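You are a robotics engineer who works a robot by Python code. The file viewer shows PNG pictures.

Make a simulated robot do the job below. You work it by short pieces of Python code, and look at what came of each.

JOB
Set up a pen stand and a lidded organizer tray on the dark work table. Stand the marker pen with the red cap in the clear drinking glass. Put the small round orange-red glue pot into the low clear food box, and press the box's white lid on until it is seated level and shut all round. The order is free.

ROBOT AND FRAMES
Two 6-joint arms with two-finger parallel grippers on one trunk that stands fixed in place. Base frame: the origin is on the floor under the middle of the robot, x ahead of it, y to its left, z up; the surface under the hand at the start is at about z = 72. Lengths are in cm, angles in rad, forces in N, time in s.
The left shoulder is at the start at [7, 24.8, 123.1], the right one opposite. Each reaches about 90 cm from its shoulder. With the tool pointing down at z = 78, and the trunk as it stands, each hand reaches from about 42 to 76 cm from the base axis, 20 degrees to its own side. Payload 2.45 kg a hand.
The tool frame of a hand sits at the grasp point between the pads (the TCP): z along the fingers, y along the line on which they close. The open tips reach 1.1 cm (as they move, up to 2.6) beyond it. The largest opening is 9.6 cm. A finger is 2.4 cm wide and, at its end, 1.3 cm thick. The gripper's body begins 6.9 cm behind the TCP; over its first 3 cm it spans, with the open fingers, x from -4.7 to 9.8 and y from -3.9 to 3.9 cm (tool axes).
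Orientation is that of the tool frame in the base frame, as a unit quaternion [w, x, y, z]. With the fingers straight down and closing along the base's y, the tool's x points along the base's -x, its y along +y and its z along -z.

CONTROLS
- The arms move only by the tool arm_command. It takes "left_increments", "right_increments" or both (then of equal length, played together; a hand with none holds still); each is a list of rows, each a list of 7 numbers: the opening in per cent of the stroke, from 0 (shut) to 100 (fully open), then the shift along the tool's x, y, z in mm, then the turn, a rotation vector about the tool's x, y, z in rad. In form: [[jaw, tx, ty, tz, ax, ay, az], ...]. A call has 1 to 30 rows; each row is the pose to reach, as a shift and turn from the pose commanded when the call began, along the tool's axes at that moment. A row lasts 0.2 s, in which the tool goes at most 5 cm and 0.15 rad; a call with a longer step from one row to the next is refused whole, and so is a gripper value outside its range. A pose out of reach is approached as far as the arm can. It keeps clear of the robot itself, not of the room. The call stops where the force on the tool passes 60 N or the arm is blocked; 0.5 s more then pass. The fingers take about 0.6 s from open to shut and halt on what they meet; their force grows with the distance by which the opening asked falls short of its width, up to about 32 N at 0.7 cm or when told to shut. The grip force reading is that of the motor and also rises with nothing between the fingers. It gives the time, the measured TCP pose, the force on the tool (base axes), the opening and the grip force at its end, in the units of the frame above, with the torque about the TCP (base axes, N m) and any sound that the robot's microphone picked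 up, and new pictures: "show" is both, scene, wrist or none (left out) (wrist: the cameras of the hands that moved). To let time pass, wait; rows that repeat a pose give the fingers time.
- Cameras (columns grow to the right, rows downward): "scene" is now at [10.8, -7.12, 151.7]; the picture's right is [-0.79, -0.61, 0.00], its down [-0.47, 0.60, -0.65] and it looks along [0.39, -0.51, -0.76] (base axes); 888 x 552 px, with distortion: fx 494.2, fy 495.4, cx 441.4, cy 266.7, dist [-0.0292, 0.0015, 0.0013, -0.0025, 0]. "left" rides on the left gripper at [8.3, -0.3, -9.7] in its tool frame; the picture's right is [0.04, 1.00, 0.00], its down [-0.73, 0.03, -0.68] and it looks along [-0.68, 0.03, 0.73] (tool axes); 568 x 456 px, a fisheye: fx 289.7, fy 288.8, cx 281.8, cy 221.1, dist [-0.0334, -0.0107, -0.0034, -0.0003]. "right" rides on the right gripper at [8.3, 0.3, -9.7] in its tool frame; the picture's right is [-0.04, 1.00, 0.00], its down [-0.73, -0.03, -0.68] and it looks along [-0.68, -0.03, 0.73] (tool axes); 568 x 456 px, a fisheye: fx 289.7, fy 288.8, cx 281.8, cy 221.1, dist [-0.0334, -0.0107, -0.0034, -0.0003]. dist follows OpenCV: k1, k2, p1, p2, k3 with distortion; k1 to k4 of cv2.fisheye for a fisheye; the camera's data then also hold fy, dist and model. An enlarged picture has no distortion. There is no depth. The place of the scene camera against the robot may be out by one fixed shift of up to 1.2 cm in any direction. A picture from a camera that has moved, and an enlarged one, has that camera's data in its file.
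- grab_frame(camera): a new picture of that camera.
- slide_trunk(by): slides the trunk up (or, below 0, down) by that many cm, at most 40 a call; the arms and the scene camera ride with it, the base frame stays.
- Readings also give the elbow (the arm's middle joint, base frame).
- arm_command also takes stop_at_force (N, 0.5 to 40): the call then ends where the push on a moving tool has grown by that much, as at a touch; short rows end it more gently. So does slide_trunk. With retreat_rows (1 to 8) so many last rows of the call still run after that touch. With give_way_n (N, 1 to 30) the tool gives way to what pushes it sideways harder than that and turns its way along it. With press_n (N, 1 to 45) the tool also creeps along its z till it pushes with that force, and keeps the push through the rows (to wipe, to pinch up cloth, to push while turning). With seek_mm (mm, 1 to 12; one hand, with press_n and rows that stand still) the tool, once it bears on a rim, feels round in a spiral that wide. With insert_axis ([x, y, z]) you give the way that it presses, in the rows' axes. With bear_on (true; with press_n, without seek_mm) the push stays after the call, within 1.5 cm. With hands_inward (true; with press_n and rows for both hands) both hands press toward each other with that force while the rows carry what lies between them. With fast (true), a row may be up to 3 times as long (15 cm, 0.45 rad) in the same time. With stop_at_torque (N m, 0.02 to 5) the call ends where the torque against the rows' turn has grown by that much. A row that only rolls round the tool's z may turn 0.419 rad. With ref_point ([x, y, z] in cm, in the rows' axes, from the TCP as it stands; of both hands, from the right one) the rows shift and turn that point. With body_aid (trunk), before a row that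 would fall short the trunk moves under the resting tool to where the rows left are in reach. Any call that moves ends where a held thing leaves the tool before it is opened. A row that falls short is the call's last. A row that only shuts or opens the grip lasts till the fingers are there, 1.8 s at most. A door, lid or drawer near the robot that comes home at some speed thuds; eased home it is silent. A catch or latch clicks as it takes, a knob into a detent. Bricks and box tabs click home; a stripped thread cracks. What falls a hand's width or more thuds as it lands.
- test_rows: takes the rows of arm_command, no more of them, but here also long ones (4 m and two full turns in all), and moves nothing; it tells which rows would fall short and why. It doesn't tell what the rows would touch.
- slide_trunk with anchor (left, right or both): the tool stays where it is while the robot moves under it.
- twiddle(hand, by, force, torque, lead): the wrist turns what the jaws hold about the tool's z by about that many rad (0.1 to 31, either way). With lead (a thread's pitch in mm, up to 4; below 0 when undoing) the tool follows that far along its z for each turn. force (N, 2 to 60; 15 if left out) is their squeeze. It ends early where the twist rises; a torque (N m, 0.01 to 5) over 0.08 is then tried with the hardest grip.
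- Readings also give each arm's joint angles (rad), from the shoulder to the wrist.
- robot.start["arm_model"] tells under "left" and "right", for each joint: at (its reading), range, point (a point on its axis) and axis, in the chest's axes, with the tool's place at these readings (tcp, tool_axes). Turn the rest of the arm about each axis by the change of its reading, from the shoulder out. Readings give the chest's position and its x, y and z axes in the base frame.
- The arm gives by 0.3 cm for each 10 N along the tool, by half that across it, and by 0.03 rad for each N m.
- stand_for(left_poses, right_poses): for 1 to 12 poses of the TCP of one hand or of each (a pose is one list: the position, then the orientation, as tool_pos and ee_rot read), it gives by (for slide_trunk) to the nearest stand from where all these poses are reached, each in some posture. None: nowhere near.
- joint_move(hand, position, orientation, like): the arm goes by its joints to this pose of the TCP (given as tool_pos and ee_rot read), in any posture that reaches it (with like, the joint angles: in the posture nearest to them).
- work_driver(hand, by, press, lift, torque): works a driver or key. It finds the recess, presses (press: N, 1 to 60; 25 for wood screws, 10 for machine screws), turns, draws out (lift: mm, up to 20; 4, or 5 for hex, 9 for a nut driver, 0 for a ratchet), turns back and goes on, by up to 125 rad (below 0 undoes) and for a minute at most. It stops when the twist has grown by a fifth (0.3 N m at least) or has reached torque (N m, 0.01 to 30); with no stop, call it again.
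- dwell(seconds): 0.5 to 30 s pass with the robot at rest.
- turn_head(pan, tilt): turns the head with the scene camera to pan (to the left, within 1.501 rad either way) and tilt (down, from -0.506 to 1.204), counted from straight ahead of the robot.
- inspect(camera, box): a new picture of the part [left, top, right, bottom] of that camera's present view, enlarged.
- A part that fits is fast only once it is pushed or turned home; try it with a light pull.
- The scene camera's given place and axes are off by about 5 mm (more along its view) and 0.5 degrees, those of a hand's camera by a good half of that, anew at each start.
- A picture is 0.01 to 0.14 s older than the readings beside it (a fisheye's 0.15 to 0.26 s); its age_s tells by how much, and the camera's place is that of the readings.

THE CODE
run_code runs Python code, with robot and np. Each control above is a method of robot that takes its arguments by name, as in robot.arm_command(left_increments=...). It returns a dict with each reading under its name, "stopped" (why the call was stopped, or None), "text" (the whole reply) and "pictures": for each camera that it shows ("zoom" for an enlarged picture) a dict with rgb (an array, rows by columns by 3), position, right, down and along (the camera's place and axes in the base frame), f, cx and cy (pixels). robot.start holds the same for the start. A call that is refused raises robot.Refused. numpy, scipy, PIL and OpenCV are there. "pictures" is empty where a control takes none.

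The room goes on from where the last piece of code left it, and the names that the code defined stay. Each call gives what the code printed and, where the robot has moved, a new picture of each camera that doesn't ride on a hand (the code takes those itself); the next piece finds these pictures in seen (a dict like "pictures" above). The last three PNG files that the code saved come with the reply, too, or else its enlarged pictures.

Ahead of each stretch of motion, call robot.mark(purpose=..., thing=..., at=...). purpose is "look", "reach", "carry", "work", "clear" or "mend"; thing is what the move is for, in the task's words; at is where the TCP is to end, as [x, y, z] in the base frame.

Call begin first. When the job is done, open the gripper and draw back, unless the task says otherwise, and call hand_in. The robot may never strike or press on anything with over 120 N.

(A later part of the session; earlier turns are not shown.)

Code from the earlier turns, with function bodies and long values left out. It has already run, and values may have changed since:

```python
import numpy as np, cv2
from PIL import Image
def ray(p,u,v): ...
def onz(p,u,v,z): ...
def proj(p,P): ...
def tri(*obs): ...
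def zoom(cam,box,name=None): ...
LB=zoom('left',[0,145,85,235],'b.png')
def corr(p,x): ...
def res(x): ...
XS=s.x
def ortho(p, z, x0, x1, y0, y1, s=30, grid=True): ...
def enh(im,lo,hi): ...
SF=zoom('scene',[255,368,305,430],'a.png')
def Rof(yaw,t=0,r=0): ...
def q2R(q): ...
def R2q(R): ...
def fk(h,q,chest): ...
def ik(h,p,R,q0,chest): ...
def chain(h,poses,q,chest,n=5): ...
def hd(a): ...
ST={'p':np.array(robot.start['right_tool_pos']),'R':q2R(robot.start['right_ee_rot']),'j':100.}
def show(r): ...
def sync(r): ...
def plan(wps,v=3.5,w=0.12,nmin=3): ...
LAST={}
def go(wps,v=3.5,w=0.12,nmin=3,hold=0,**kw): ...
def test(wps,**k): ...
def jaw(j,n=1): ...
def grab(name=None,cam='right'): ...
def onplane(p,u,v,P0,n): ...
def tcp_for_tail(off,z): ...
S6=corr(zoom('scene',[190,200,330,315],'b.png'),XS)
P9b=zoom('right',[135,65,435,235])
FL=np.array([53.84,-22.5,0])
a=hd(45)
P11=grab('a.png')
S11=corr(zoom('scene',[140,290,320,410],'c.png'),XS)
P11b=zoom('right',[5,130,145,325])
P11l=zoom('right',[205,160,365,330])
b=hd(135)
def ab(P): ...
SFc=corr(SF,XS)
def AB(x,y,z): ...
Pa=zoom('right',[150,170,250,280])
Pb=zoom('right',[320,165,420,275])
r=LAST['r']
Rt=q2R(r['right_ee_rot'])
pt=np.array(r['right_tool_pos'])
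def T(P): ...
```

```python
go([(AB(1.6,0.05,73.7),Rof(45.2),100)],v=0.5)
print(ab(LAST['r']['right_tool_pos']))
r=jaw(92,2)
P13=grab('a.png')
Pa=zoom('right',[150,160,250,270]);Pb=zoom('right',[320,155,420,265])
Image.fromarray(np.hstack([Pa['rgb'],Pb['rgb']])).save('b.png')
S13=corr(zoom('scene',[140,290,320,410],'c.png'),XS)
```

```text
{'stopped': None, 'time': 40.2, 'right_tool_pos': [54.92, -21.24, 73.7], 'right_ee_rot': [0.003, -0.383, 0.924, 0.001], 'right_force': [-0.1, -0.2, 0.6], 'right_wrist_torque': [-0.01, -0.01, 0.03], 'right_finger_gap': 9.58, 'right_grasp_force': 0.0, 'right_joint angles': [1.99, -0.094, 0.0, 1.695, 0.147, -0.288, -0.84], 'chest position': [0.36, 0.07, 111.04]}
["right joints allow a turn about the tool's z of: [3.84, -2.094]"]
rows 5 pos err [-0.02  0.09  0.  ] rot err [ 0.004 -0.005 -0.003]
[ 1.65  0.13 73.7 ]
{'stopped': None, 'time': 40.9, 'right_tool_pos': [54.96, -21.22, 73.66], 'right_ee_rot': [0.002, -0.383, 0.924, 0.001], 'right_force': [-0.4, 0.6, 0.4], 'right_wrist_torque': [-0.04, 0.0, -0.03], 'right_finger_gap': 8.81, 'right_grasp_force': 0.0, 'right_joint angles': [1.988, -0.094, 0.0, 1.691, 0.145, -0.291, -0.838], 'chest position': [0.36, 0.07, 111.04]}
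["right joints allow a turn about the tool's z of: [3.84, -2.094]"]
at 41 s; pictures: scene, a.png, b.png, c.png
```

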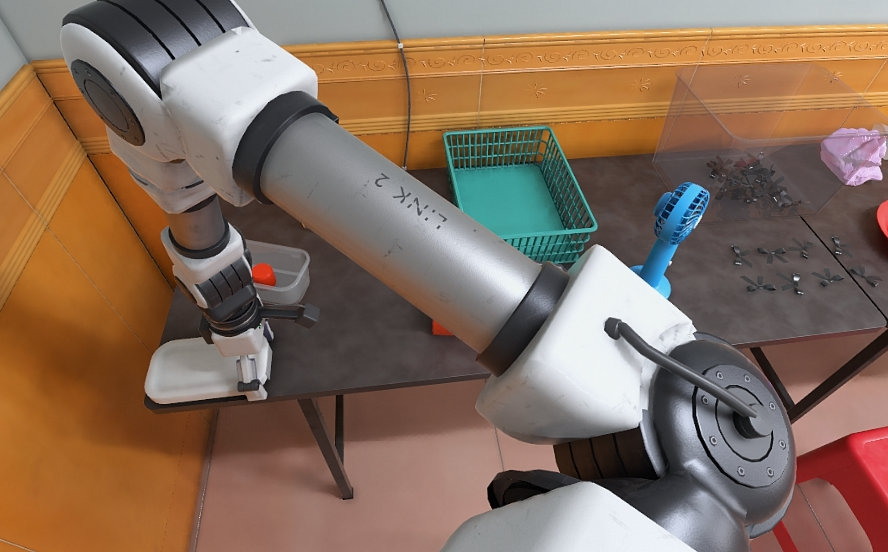

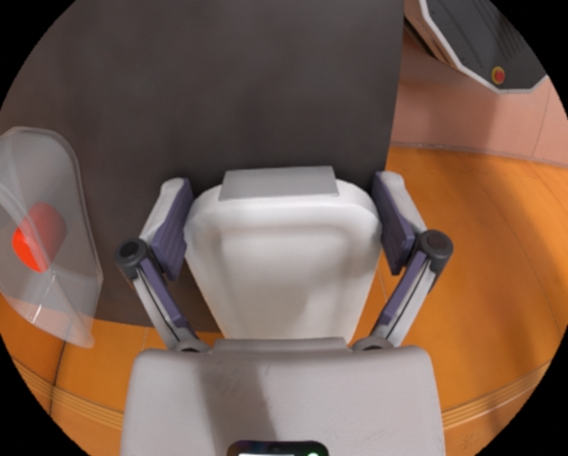

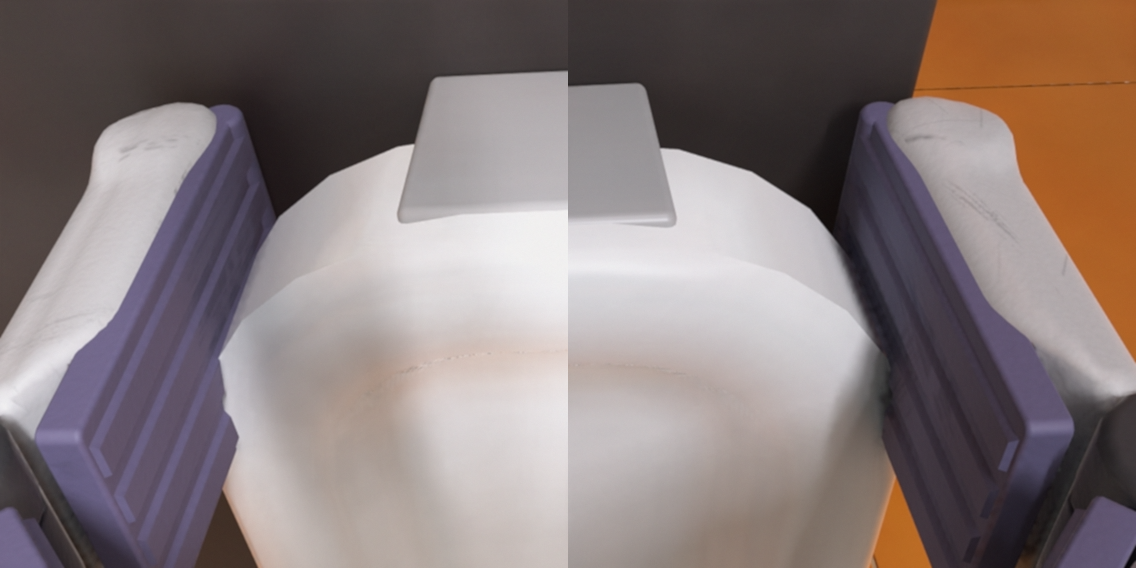

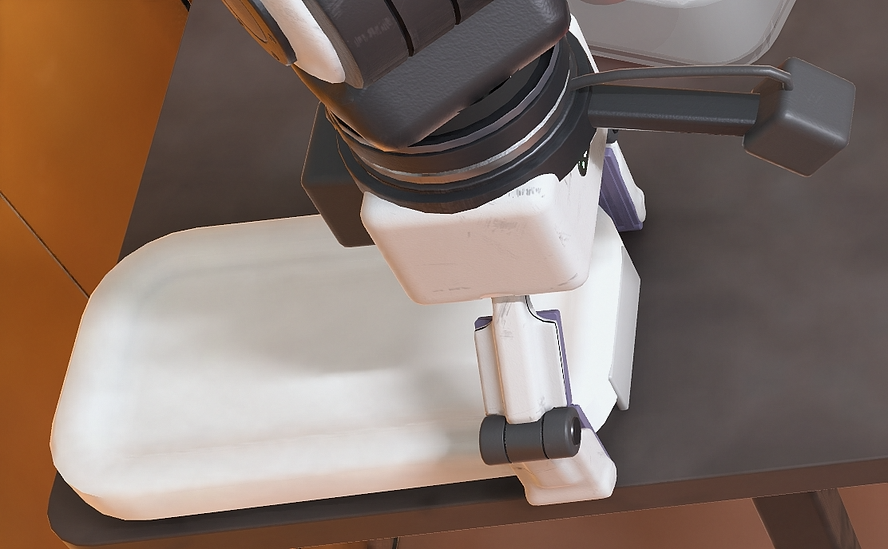

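```python
r=LAST['r'];Rt=q2R(r['right_ee_rot']);pt=np.array(r['right_tool_pos'])
print('flap',T(onz(Pa,433,77,72.03)),T(onz(Pb,76,83,72.03)),ab(onz(Pa,433,77,72.03)),ab(onz(Pb,76,83,72.03)))
print('pad/lid crossing',T(onz(Pa,219,357,74.42)),T(onz(Pa,239,437,74.55)),T(onz(Pb,320,370,74.42)),T(onz(Pb,314,432,74.55)))
def ortho2(p,z,O,ang,a0,a1,b0,b1,s=40):
    # picture: right = +a, up = +b
    A=hd(ang);B=hd(ang+90);aa=a0+np.arange(int((a1-a0)*s))/s;bb=b1-np.arange(int((b1-b0)*s))/s
    X,Y=np.meshgrid(aa,bb);P=np.array([O[0],O[1],z])+X.reshape(-1,1)*A+Y.reshape(-1,1)*B
    uv=proj(p,P).reshape(X.shape+(2,)).astype(np.float32)
    im=cv2.remap(np.ascontiguousarray(p['rgb']),uv[...,0],uv[...,1],cv2.INTER_LINEAR)
    for x in range(int(np.ceil(a0)),int(a1)+1):
        for y in range(int(np.ceil(b0)),int(b1)+1):
            cv2.circle(im,(int(round((x-a0)*s)),int(round((b1-y)*s))),3 if(x%5==0 and y%5==0) else 1,(0,220,0),-1)
    return im
Image.fromarray(np.vstack([np.hstack([ortho2(p,74.42,FL,45,-1,19,-6,6) for p in ps]) for ps in((S11,S13),(P11l,P13))])).save('a.png')
L2=zoom('left',[0,140,90,250],'b.png')
```

```text
flap [ 1.09 -2.59  1.62] [1.16 2.32 1.63] [ 0.61 -2.47 72.03] [ 0.55  2.43 72.03]
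pad/lid crossing [-0.31 -4.46 -0.76] [-1.26 -4.5  -0.89] [-0.49  4.38 -0.76] [-1.19  4.43 -0.88]
at 41 s; pictures: a.png, b.png
```

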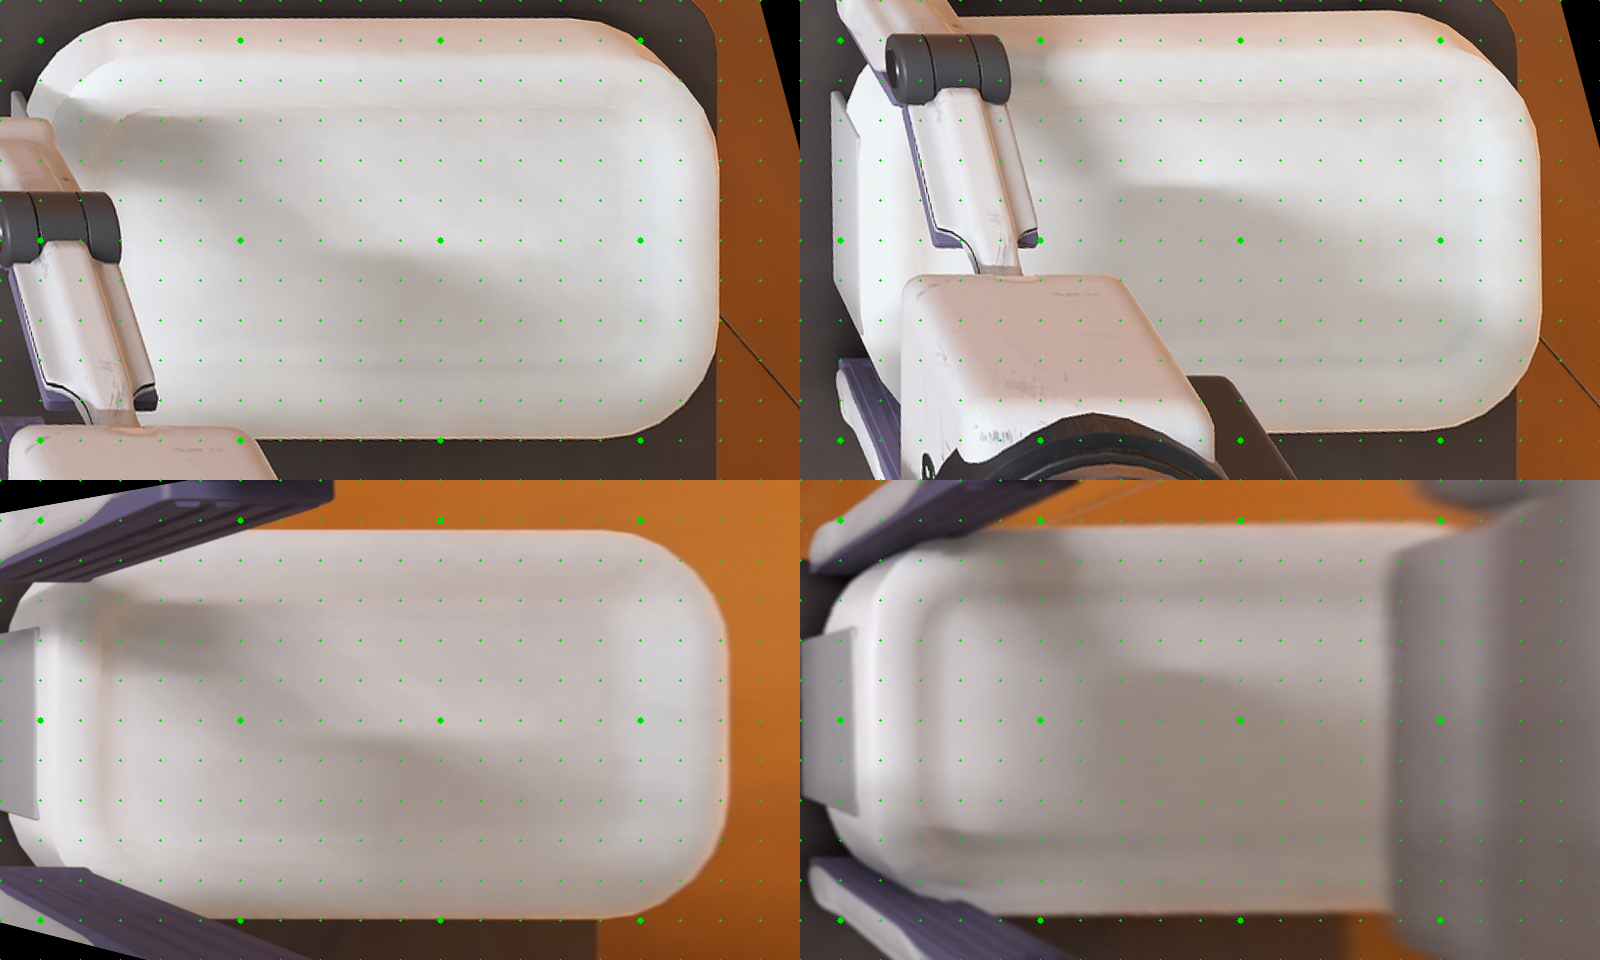

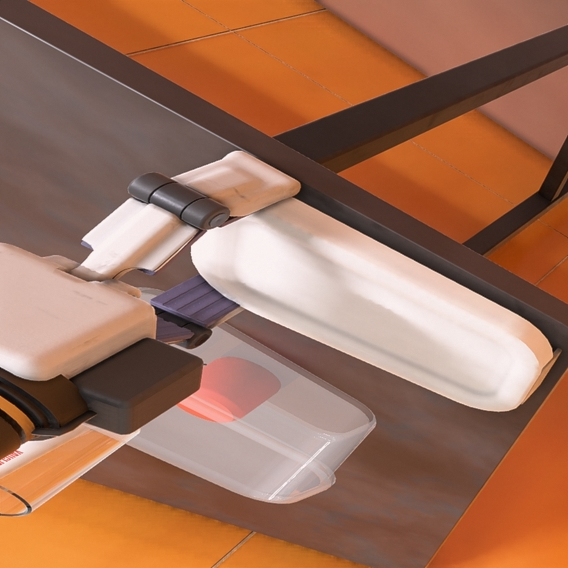

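```python
def flap_view(name='b.png'):
    global Pa,Pb
    Pa=zoom('right',[150,150,260,270]);Pb=zoom('right',[310,145,420,265])
    Image.fromarray(np.hstack([Pa['rgb'],Pb['rgb']])).save(name)
r=jaw(87,3)
P14=grab();flap_view()
S14=corr(zoom('scene',[140,290,320,410]),XS)
Image.fromarray(np.vstack([np.hstack([ortho2(p,74.42,FL,45,-1,19,-6,6) for p in ps]) for ps in((S13,P13),(S14,P14))])).save('a.png')
```

```text
{'stopped': None, 'time': 41.9, 'right_tool_pos': [54.97, -21.27, 73.68], 'right_ee_rot': [0.002, -0.383, 0.924, 0.002], 'right_force': [-0.6, -0.2, 0.0], 'right_wrist_torque': [0.03, -0.02, -0.01], 'right_finger_gap': 8.37, 'right_grasp_force': 0.0, 'right_joint angles': [1.988, -0.094, 0.0, 1.689, 0.141, -0.293, -0.836], 'chest position': [0.36, 0.07, 111.04]}
["right joints allow a turn about the tool's z of: [3.84, -2.094]"]
at 42 s; pictures: scene, b.png, a.png
```

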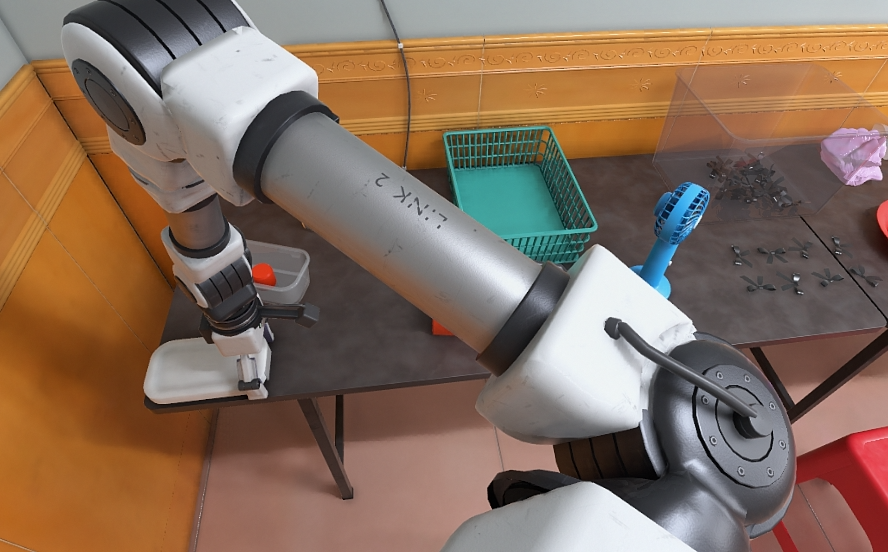

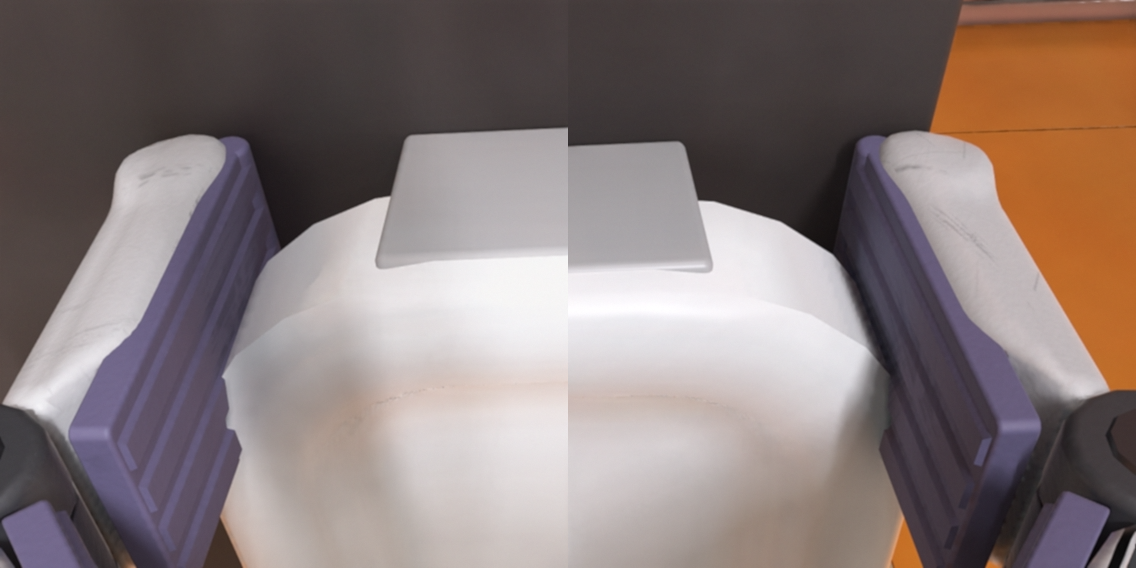

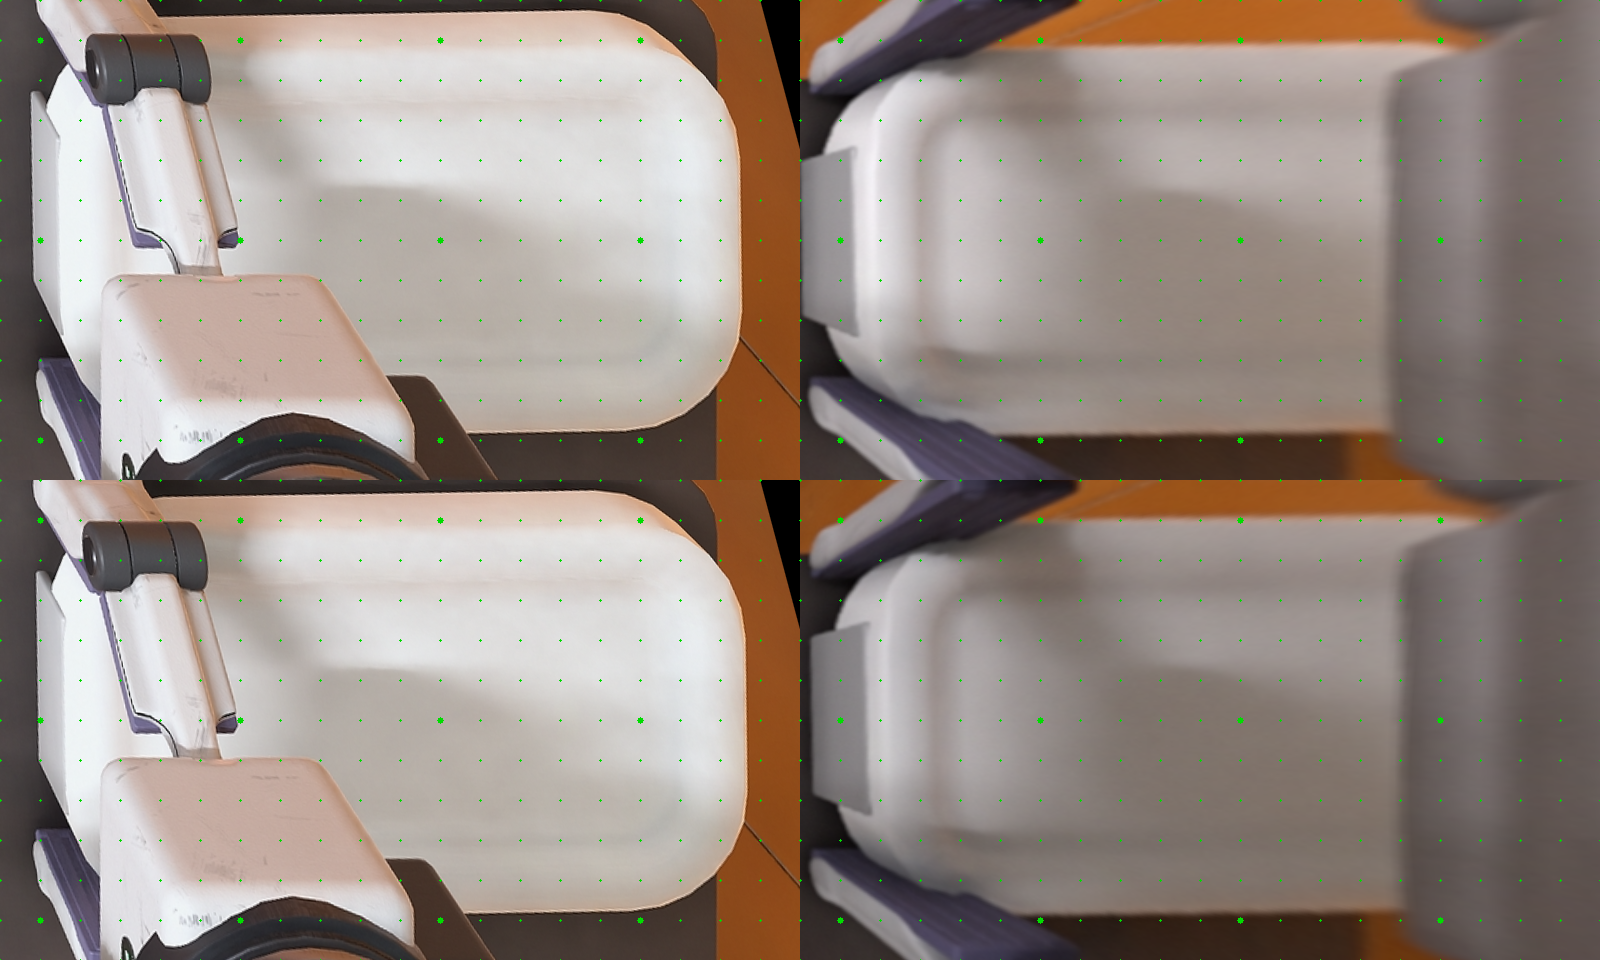

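```python
r=LAST['r'];Rt=q2R(r['right_ee_rot']);pt=np.array(r['right_tool_pos'])
f1,f2=onz(Pa,407,135,72.03),onz(Pb,115,141,72.03)
print('flap',T(f1),T(f2),ab(f1),ab(f2),'tcp',ab(pt))
fc=ab((f1+f2)/2)
tgt=AB(fc[0]-0.97,fc[1]-0.03,74.45)
robot.mark(purpose='mend',thing="box's white lid",at=tgt.tolist())
go([(AB(0.5,0.02,74.0),Rof(45.5),82),(tgt,Rof(45.9),62)],v=0.8,hold=1)
r=LAST['r'];Rt=q2R(r['right_ee_rot']);pt=np.array(r['right_tool_pos']);print(ab(pt))
P15=grab('a.png')
Pa=zoom('right',[195,180,275,270]);Pb=zoom('right',[295,177,375,267])
Image.fromarray(np.hstack([Pa['rgb'],Pb['rgb']])).save('b.png')
S15=corr(zoom('scene',[225,325,305,400],'c.png'),XS)
```

```text
flap [ 0.76 -2.49  1.64] [0.84 2.47 1.65] [ 0.91 -2.42 72.03] [ 0.84  2.55 72.03] tcp [ 1.67  0.07 73.68]
{'stopped': None, 'time': 43.3, 'right_tool_pos': [53.8, -22.62, 74.29], 'right_ee_rot': [0.001, -0.389, 0.921, 0.002], 'right_force': [0.4, 0.1, -0.4], 'right_wrist_torque': [-0.01, 0.0, -0.03], 'right_finger_gap': 5.97, 'right_grasp_force': 0.0, 'right_joint angles': [2.014, -0.065, 0.0, 1.749, 0.113, -0.262, -0.852], 'chest position': [0.36, 0.05, 111.03]}
["right joints allow a turn about the tool's z of: [3.84, -2.094]"]
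rows 6 pos err [ 0.05 -0.08 -0.16] rot err [ 0.004 -0.    -0.002]
[-0.11 -0.06 74.29]
at 43 s; pictures: scene, a.png, b.png, c.png
```

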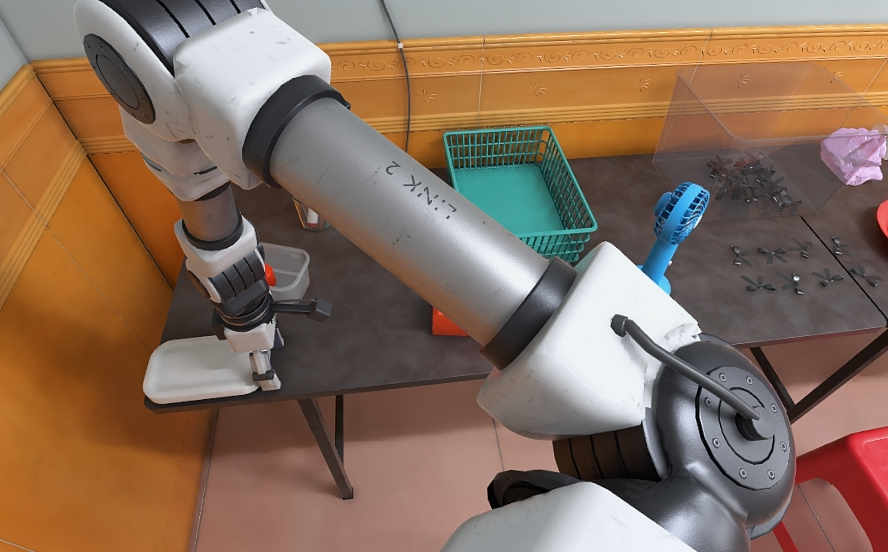

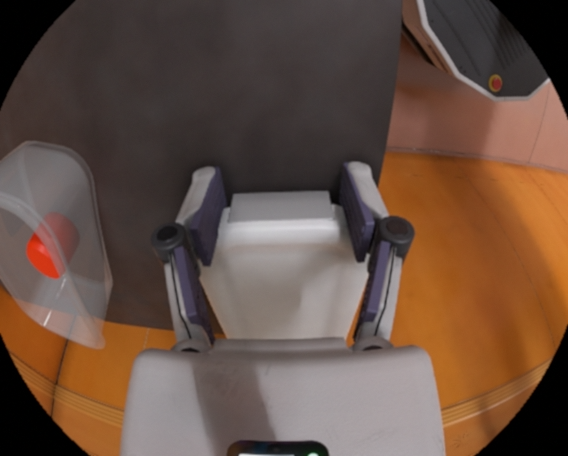

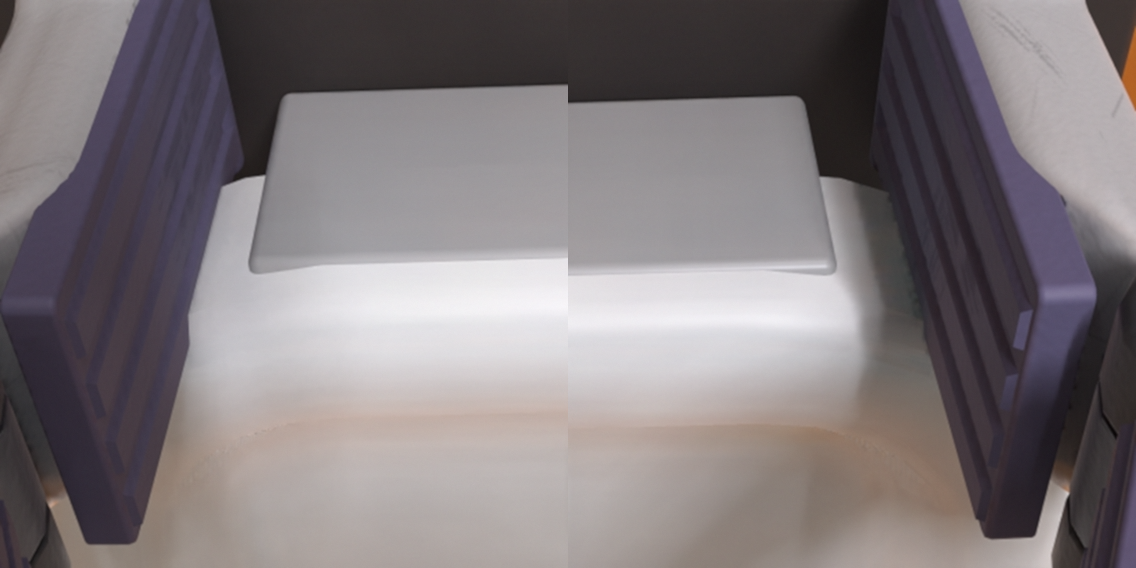

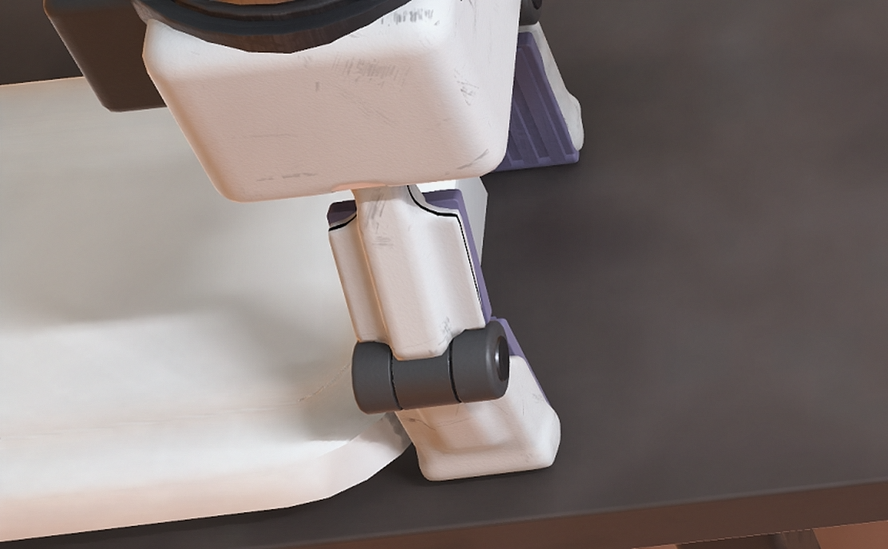

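```python
print('flap',T(onz(Pa,283,94,72.03)),T(onz(Pb,235,97,72.03)))
r=robot.arm_command(right_increments=[[55,0,0,-0.5,0,0,0],[50,0,0,-1,0,0,0],[45,0,0,-1,0,0,0],[45,0,0,-1,0,0,0]]);show(r);LAST['r']=r;ST['j']=45;ST['p']=ST['p']+[0,0,0.1]
P16=grab('a.png')
Pa=zoom('right',[195,180,275,270]);Pb=zoom('right',[295,177,375,267])
Image.fromarray(np.hstack([Pa['rgb'],Pb['rgb']])).save('b.png')
```

```text
flap [-0.74 -2.43  2.26] [-0.76  2.53  2.27]
{'stopped': None, 'time': 45.0, 'right_tool_pos': [53.83, -22.64, 74.51], 'right_ee_rot': [-0.001, -0.389, 0.921, 0.0], 'right_force': [-0.4, -0.2, -0.1], 'right_wrist_torque': [-0.02, 0.02, -0.01], 'right_finger_gap': 5.0, 'right_grasp_force': 29.5, 'right_joint angles': [2.018, -0.066, 0.0, 1.745, 0.108, -0.272, -0.843], 'chest position': [0.36, 0.05, 111.04]}
["right joints allow a turn about the tool's z of: [3.84, -2.094]"]
at 45 s; pictures: scene, a.png, b.png
```

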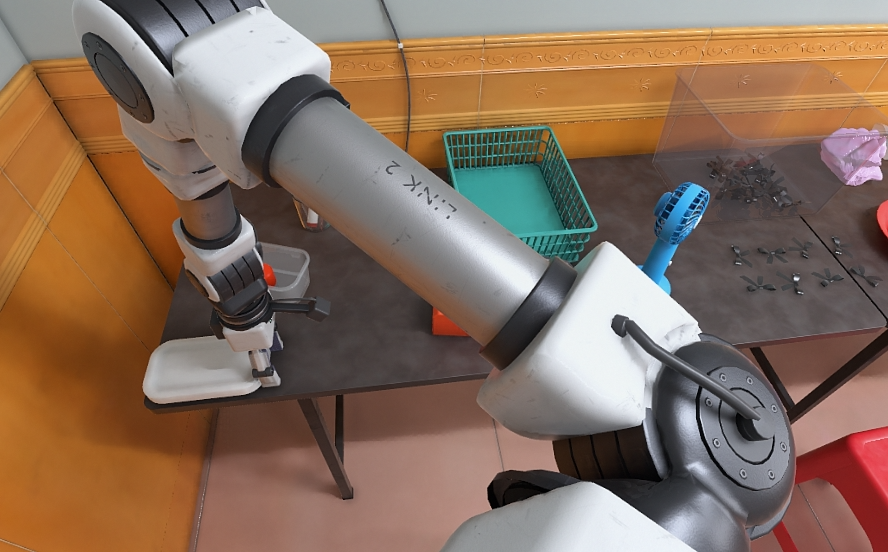

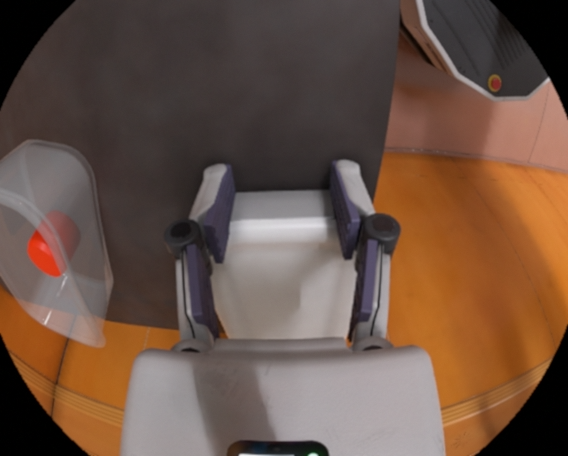

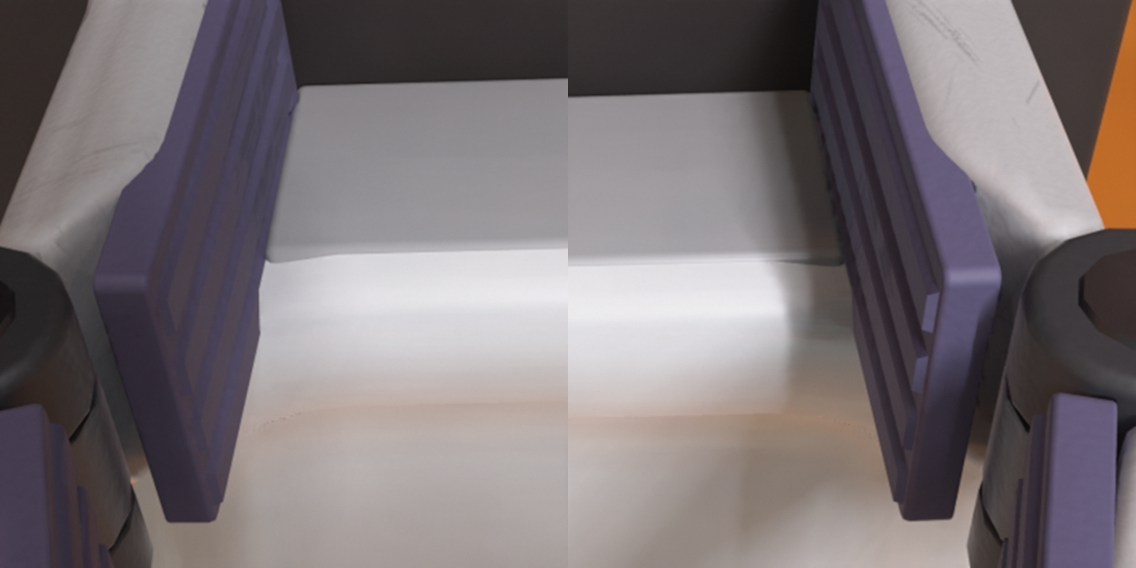

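```python
r16=LAST['r'];S16=corr(zoom('scene',[135,280,325,410]),XS);P16l=zoom('right',[200,185,370,345]);L16=zoom('left',[0,140,90,250])
robot.mark(purpose='carry',thing="box's white lid",at=[58.7,-35.9,78.6])
p0=ST['p'].copy()
go([(p0+[0,0,1.2],Rof(45.9),45),(p0+[0,0,2.8]-0.8*b-0.3*a,Rof(45.9),45)],v=0.8,hold=1)
P17=grab('a.png');P17l=zoom('right',[200,185,370,345])
Image.fromarray(np.hstack([P16l['rgb'],P17l['rgb']])).save('b.png')
L17=zoom('left',[0,140,90,250]);Image.fromarray(np.hstack([L16['rgb'],L17['rgb']])).save('c.png')
```

```text
{'stopped': None, 'time': 46.8, 'right_tool_pos': [54.06, -23.29, 77.25], 'right_ee_rot': [-0.001, -0.389, 0.921, 0.0], 'right_force': [0.0, 0.3, -0.8], 'right_wrist_torque': [-0.03, -0.01, -0.02], 'right_finger_gap': 5.0, 'right_grasp_force': 29.1, 'right_joint angles': [2.082, -0.045, 0.0, 1.772, 0.073, -0.311, -0.829], 'chest position': [0.36, 0.05, 111.04]}
["right joints allow a turn about the tool's z of: [3.84, -2.094]"]
rows 7 pos err [-0.04  0.02 -0.1 ] rot err [-0.001  0.002 -0.002]
at 47 s; pictures: scene, a.png, b.png, c.png
```

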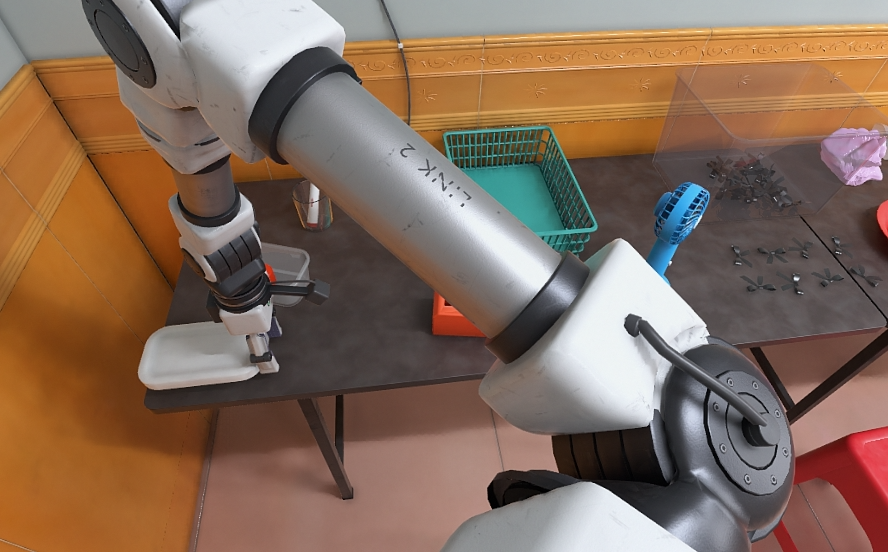

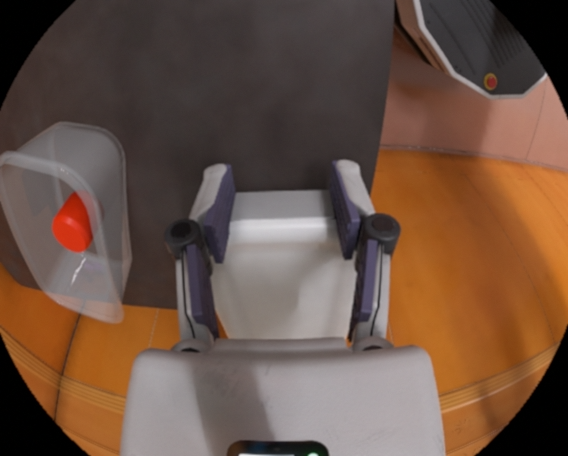

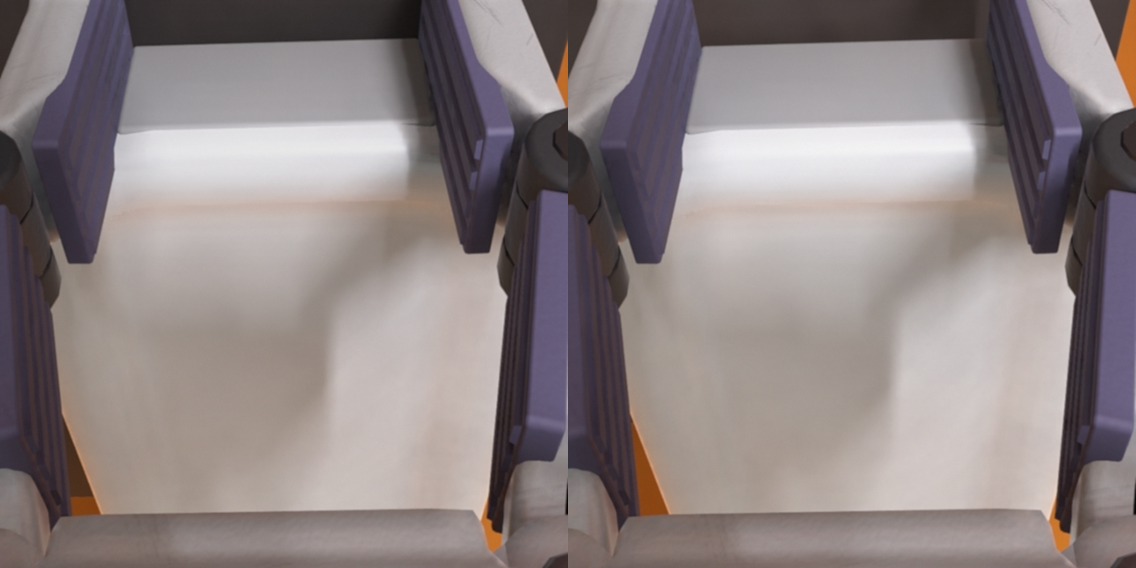

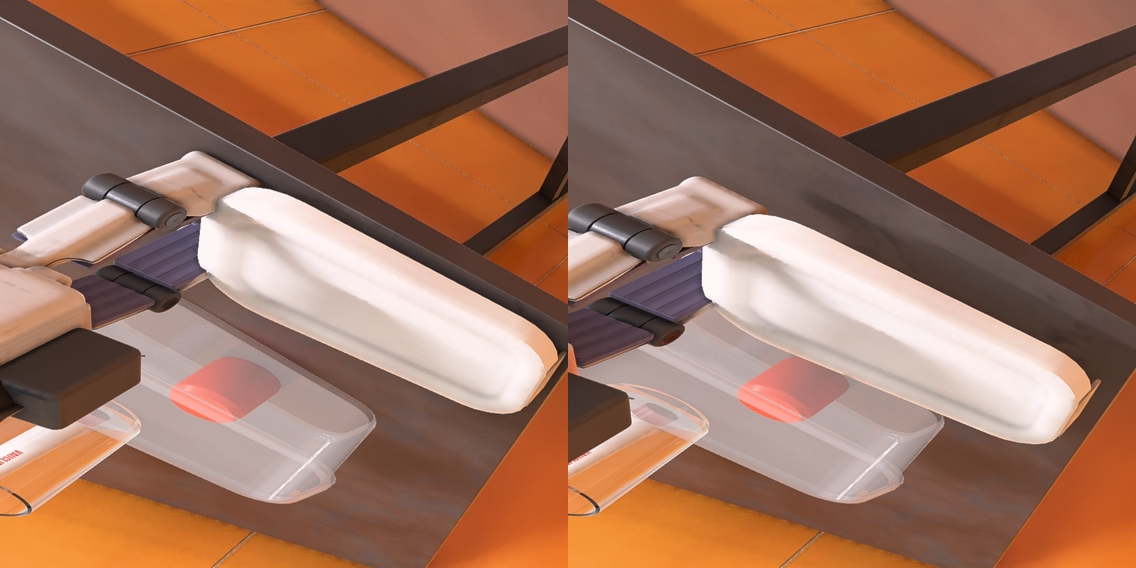

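```python
BC=np.array([67.2,-31.9,0]);BA=25.3
Image.fromarray(np.vstack([np.hstack([ortho2(p,77.45,BC,BA,-10,10,-6,6) for p in ps]) for ps in((S6,P9b),(LB,P11b))])).save('a.png')
pt=np.array(r16['right_tool_pos']);LC0=pt+(0.9+8.5)*hd(45.8)
Image.fromarray(np.vstack([np.hstack([ortho2(p,z,LC0,45.8,-10,10,-6,6) for p,z in ps]) for ps in(((S16,74.42),(P16l,74.42)),((L16,74.42),(L16,72.03)))])).save('b.png')
```

```text
at 47 s; pictures: a.png, b.png
```

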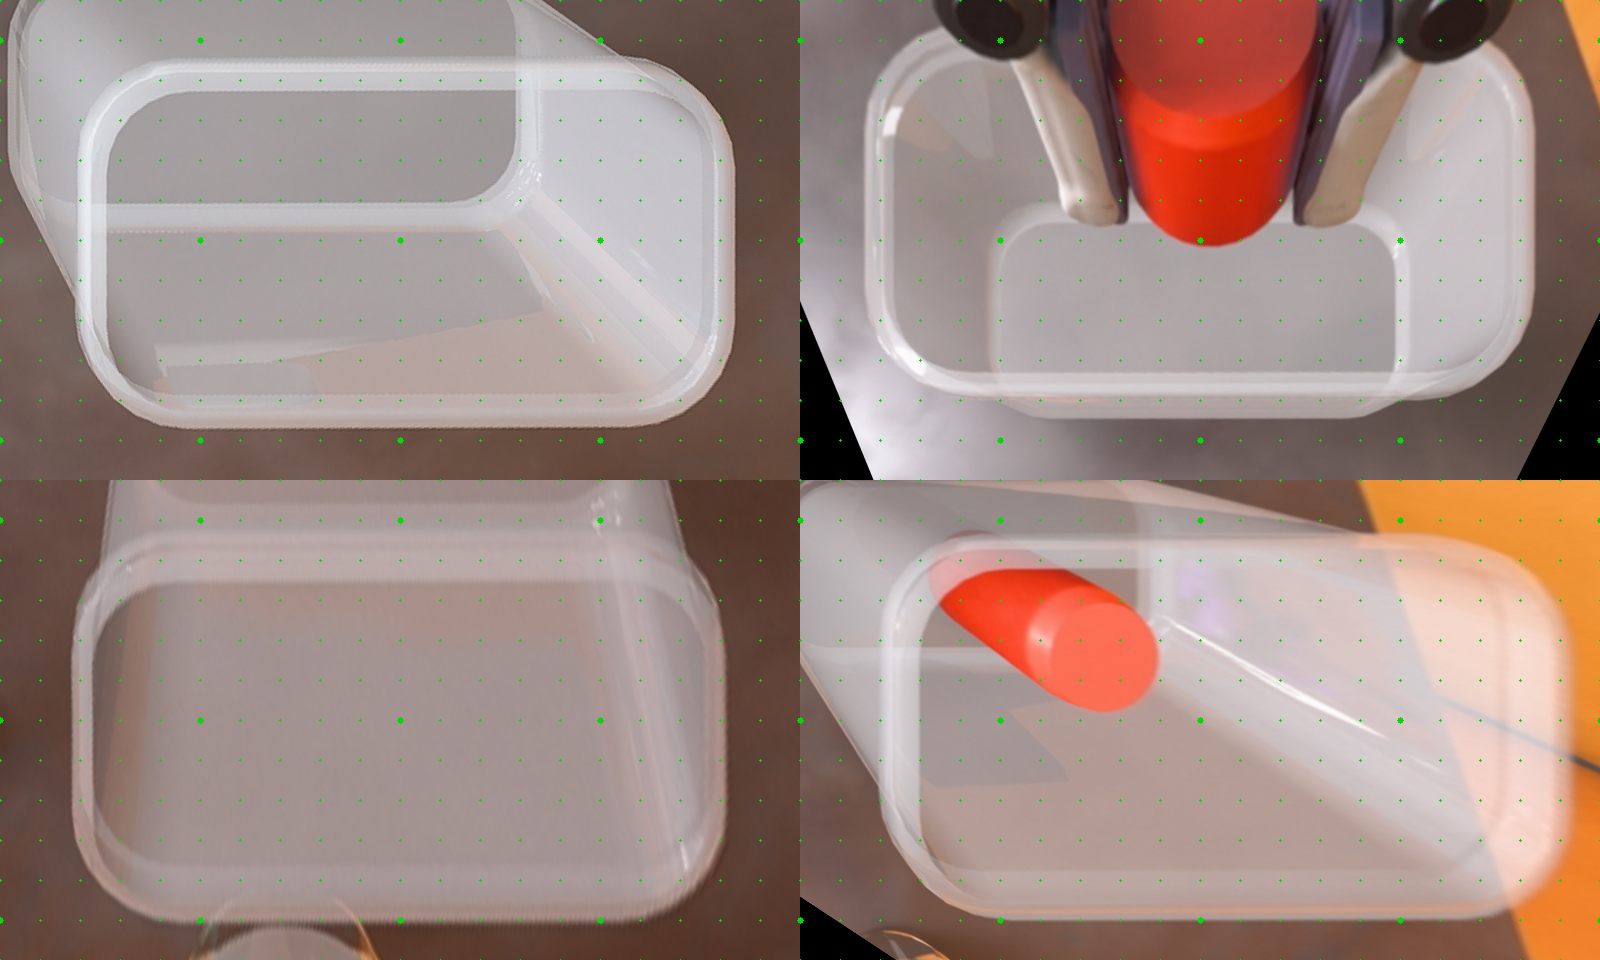

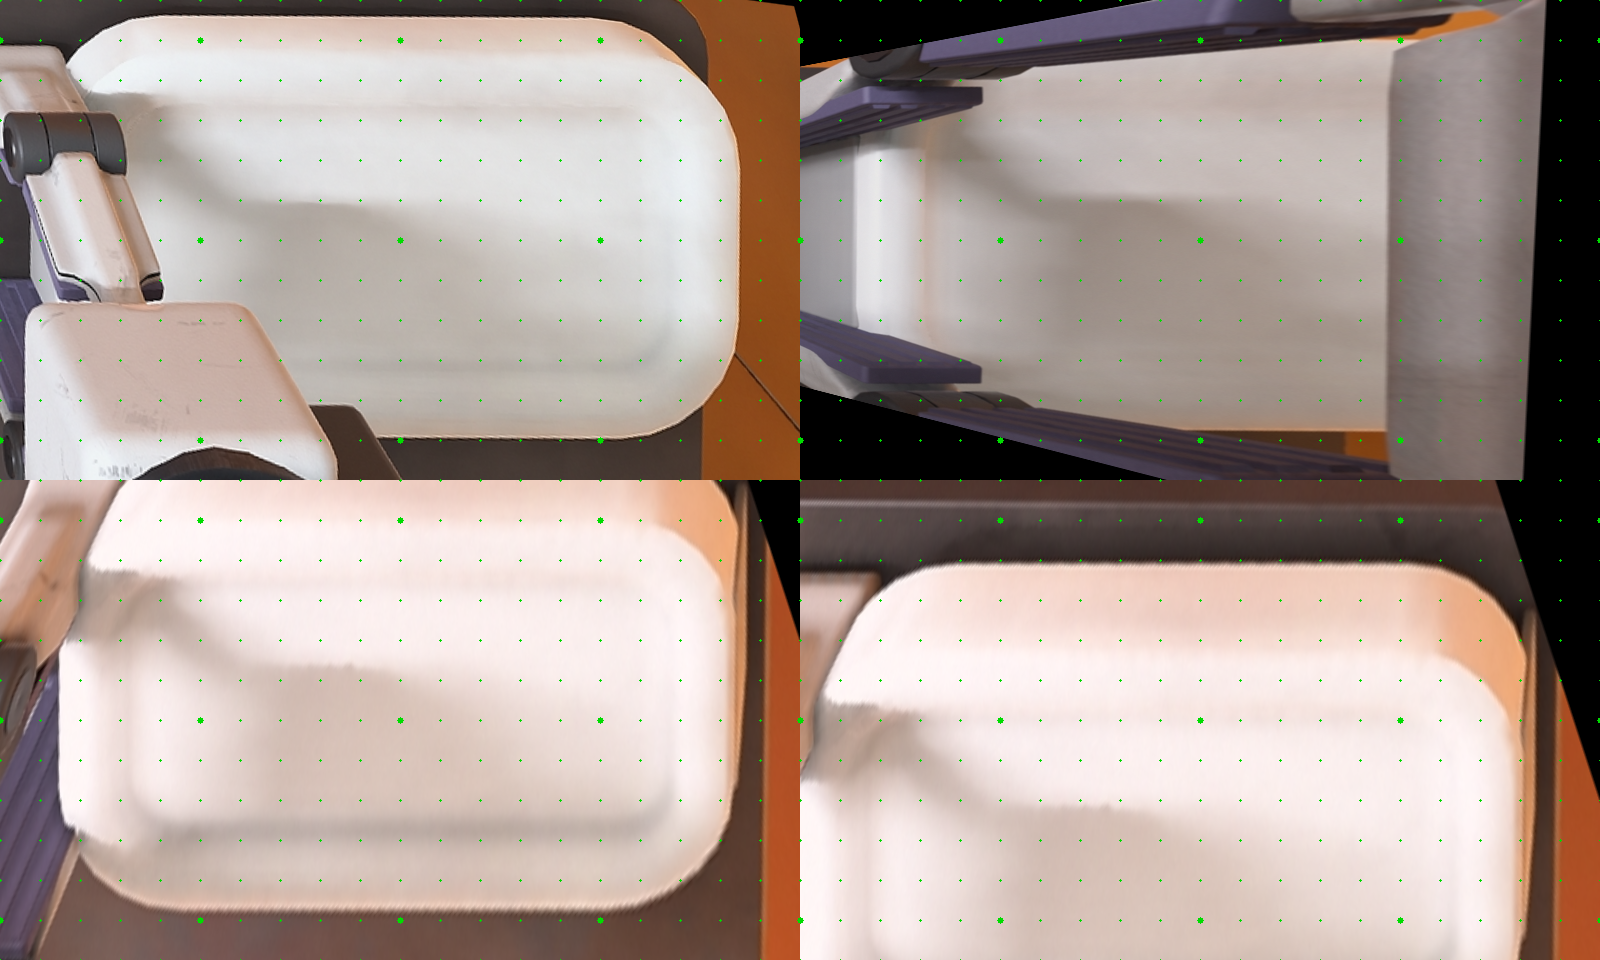

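```python
A2=hd(25.5);B2=hd(115.5);BC=np.array([67.2,-31.9,0])+0.08*A2
TC=BC-9.4*hd(25.75);print(TC)
Rb=Rof(25.85)
go([([54.6,-24.8,81.2],Rof(43.5),45),([56.8,-31,82.3],Rof(33),45),(TC+[0,0,81.2],Rb,45)],v=1.6,hold=1)
P18=grab('a.png');P18z=zoom('right',[170,130,400,260])
S18=corr(zoom('scene',[185,210,335,315],'b.png'),XS)
L18=zoom('left',[0,175,50,260])
Image.fromarray(np.hstack([P18z['rgb'],L18['rgb']])).save('c.png')
```

```text
[ 58.806 -35.949   0.   ]
{'stopped': None, 'time': 49.9, 'right_tool_pos': [58.86, -35.87, 81.06], 'right_ee_rot': [0.0, -0.224, 0.975, 0.003], 'right_force': [0.4, -1.3, -0.4], 'right_wrist_torque': [-0.01, -0.01, 0.01], 'right_finger_gap': 5.0, 'right_grasp_force': 29.6, 'right_joint angles': [2.108, 0.276, 0.0, 1.56, -0.26, -0.545, -0.466], 'chest position': [0.39, -0.06, 111.04]}
["right joints allow a turn about the tool's z of: [3.491, -2.443]"]
rows 14 pos err [ 0.05  0.08 -0.14] rot err [0.006 0.001 0.   ]
at 50 s; pictures: scene, a.png, b.png, c.png
```

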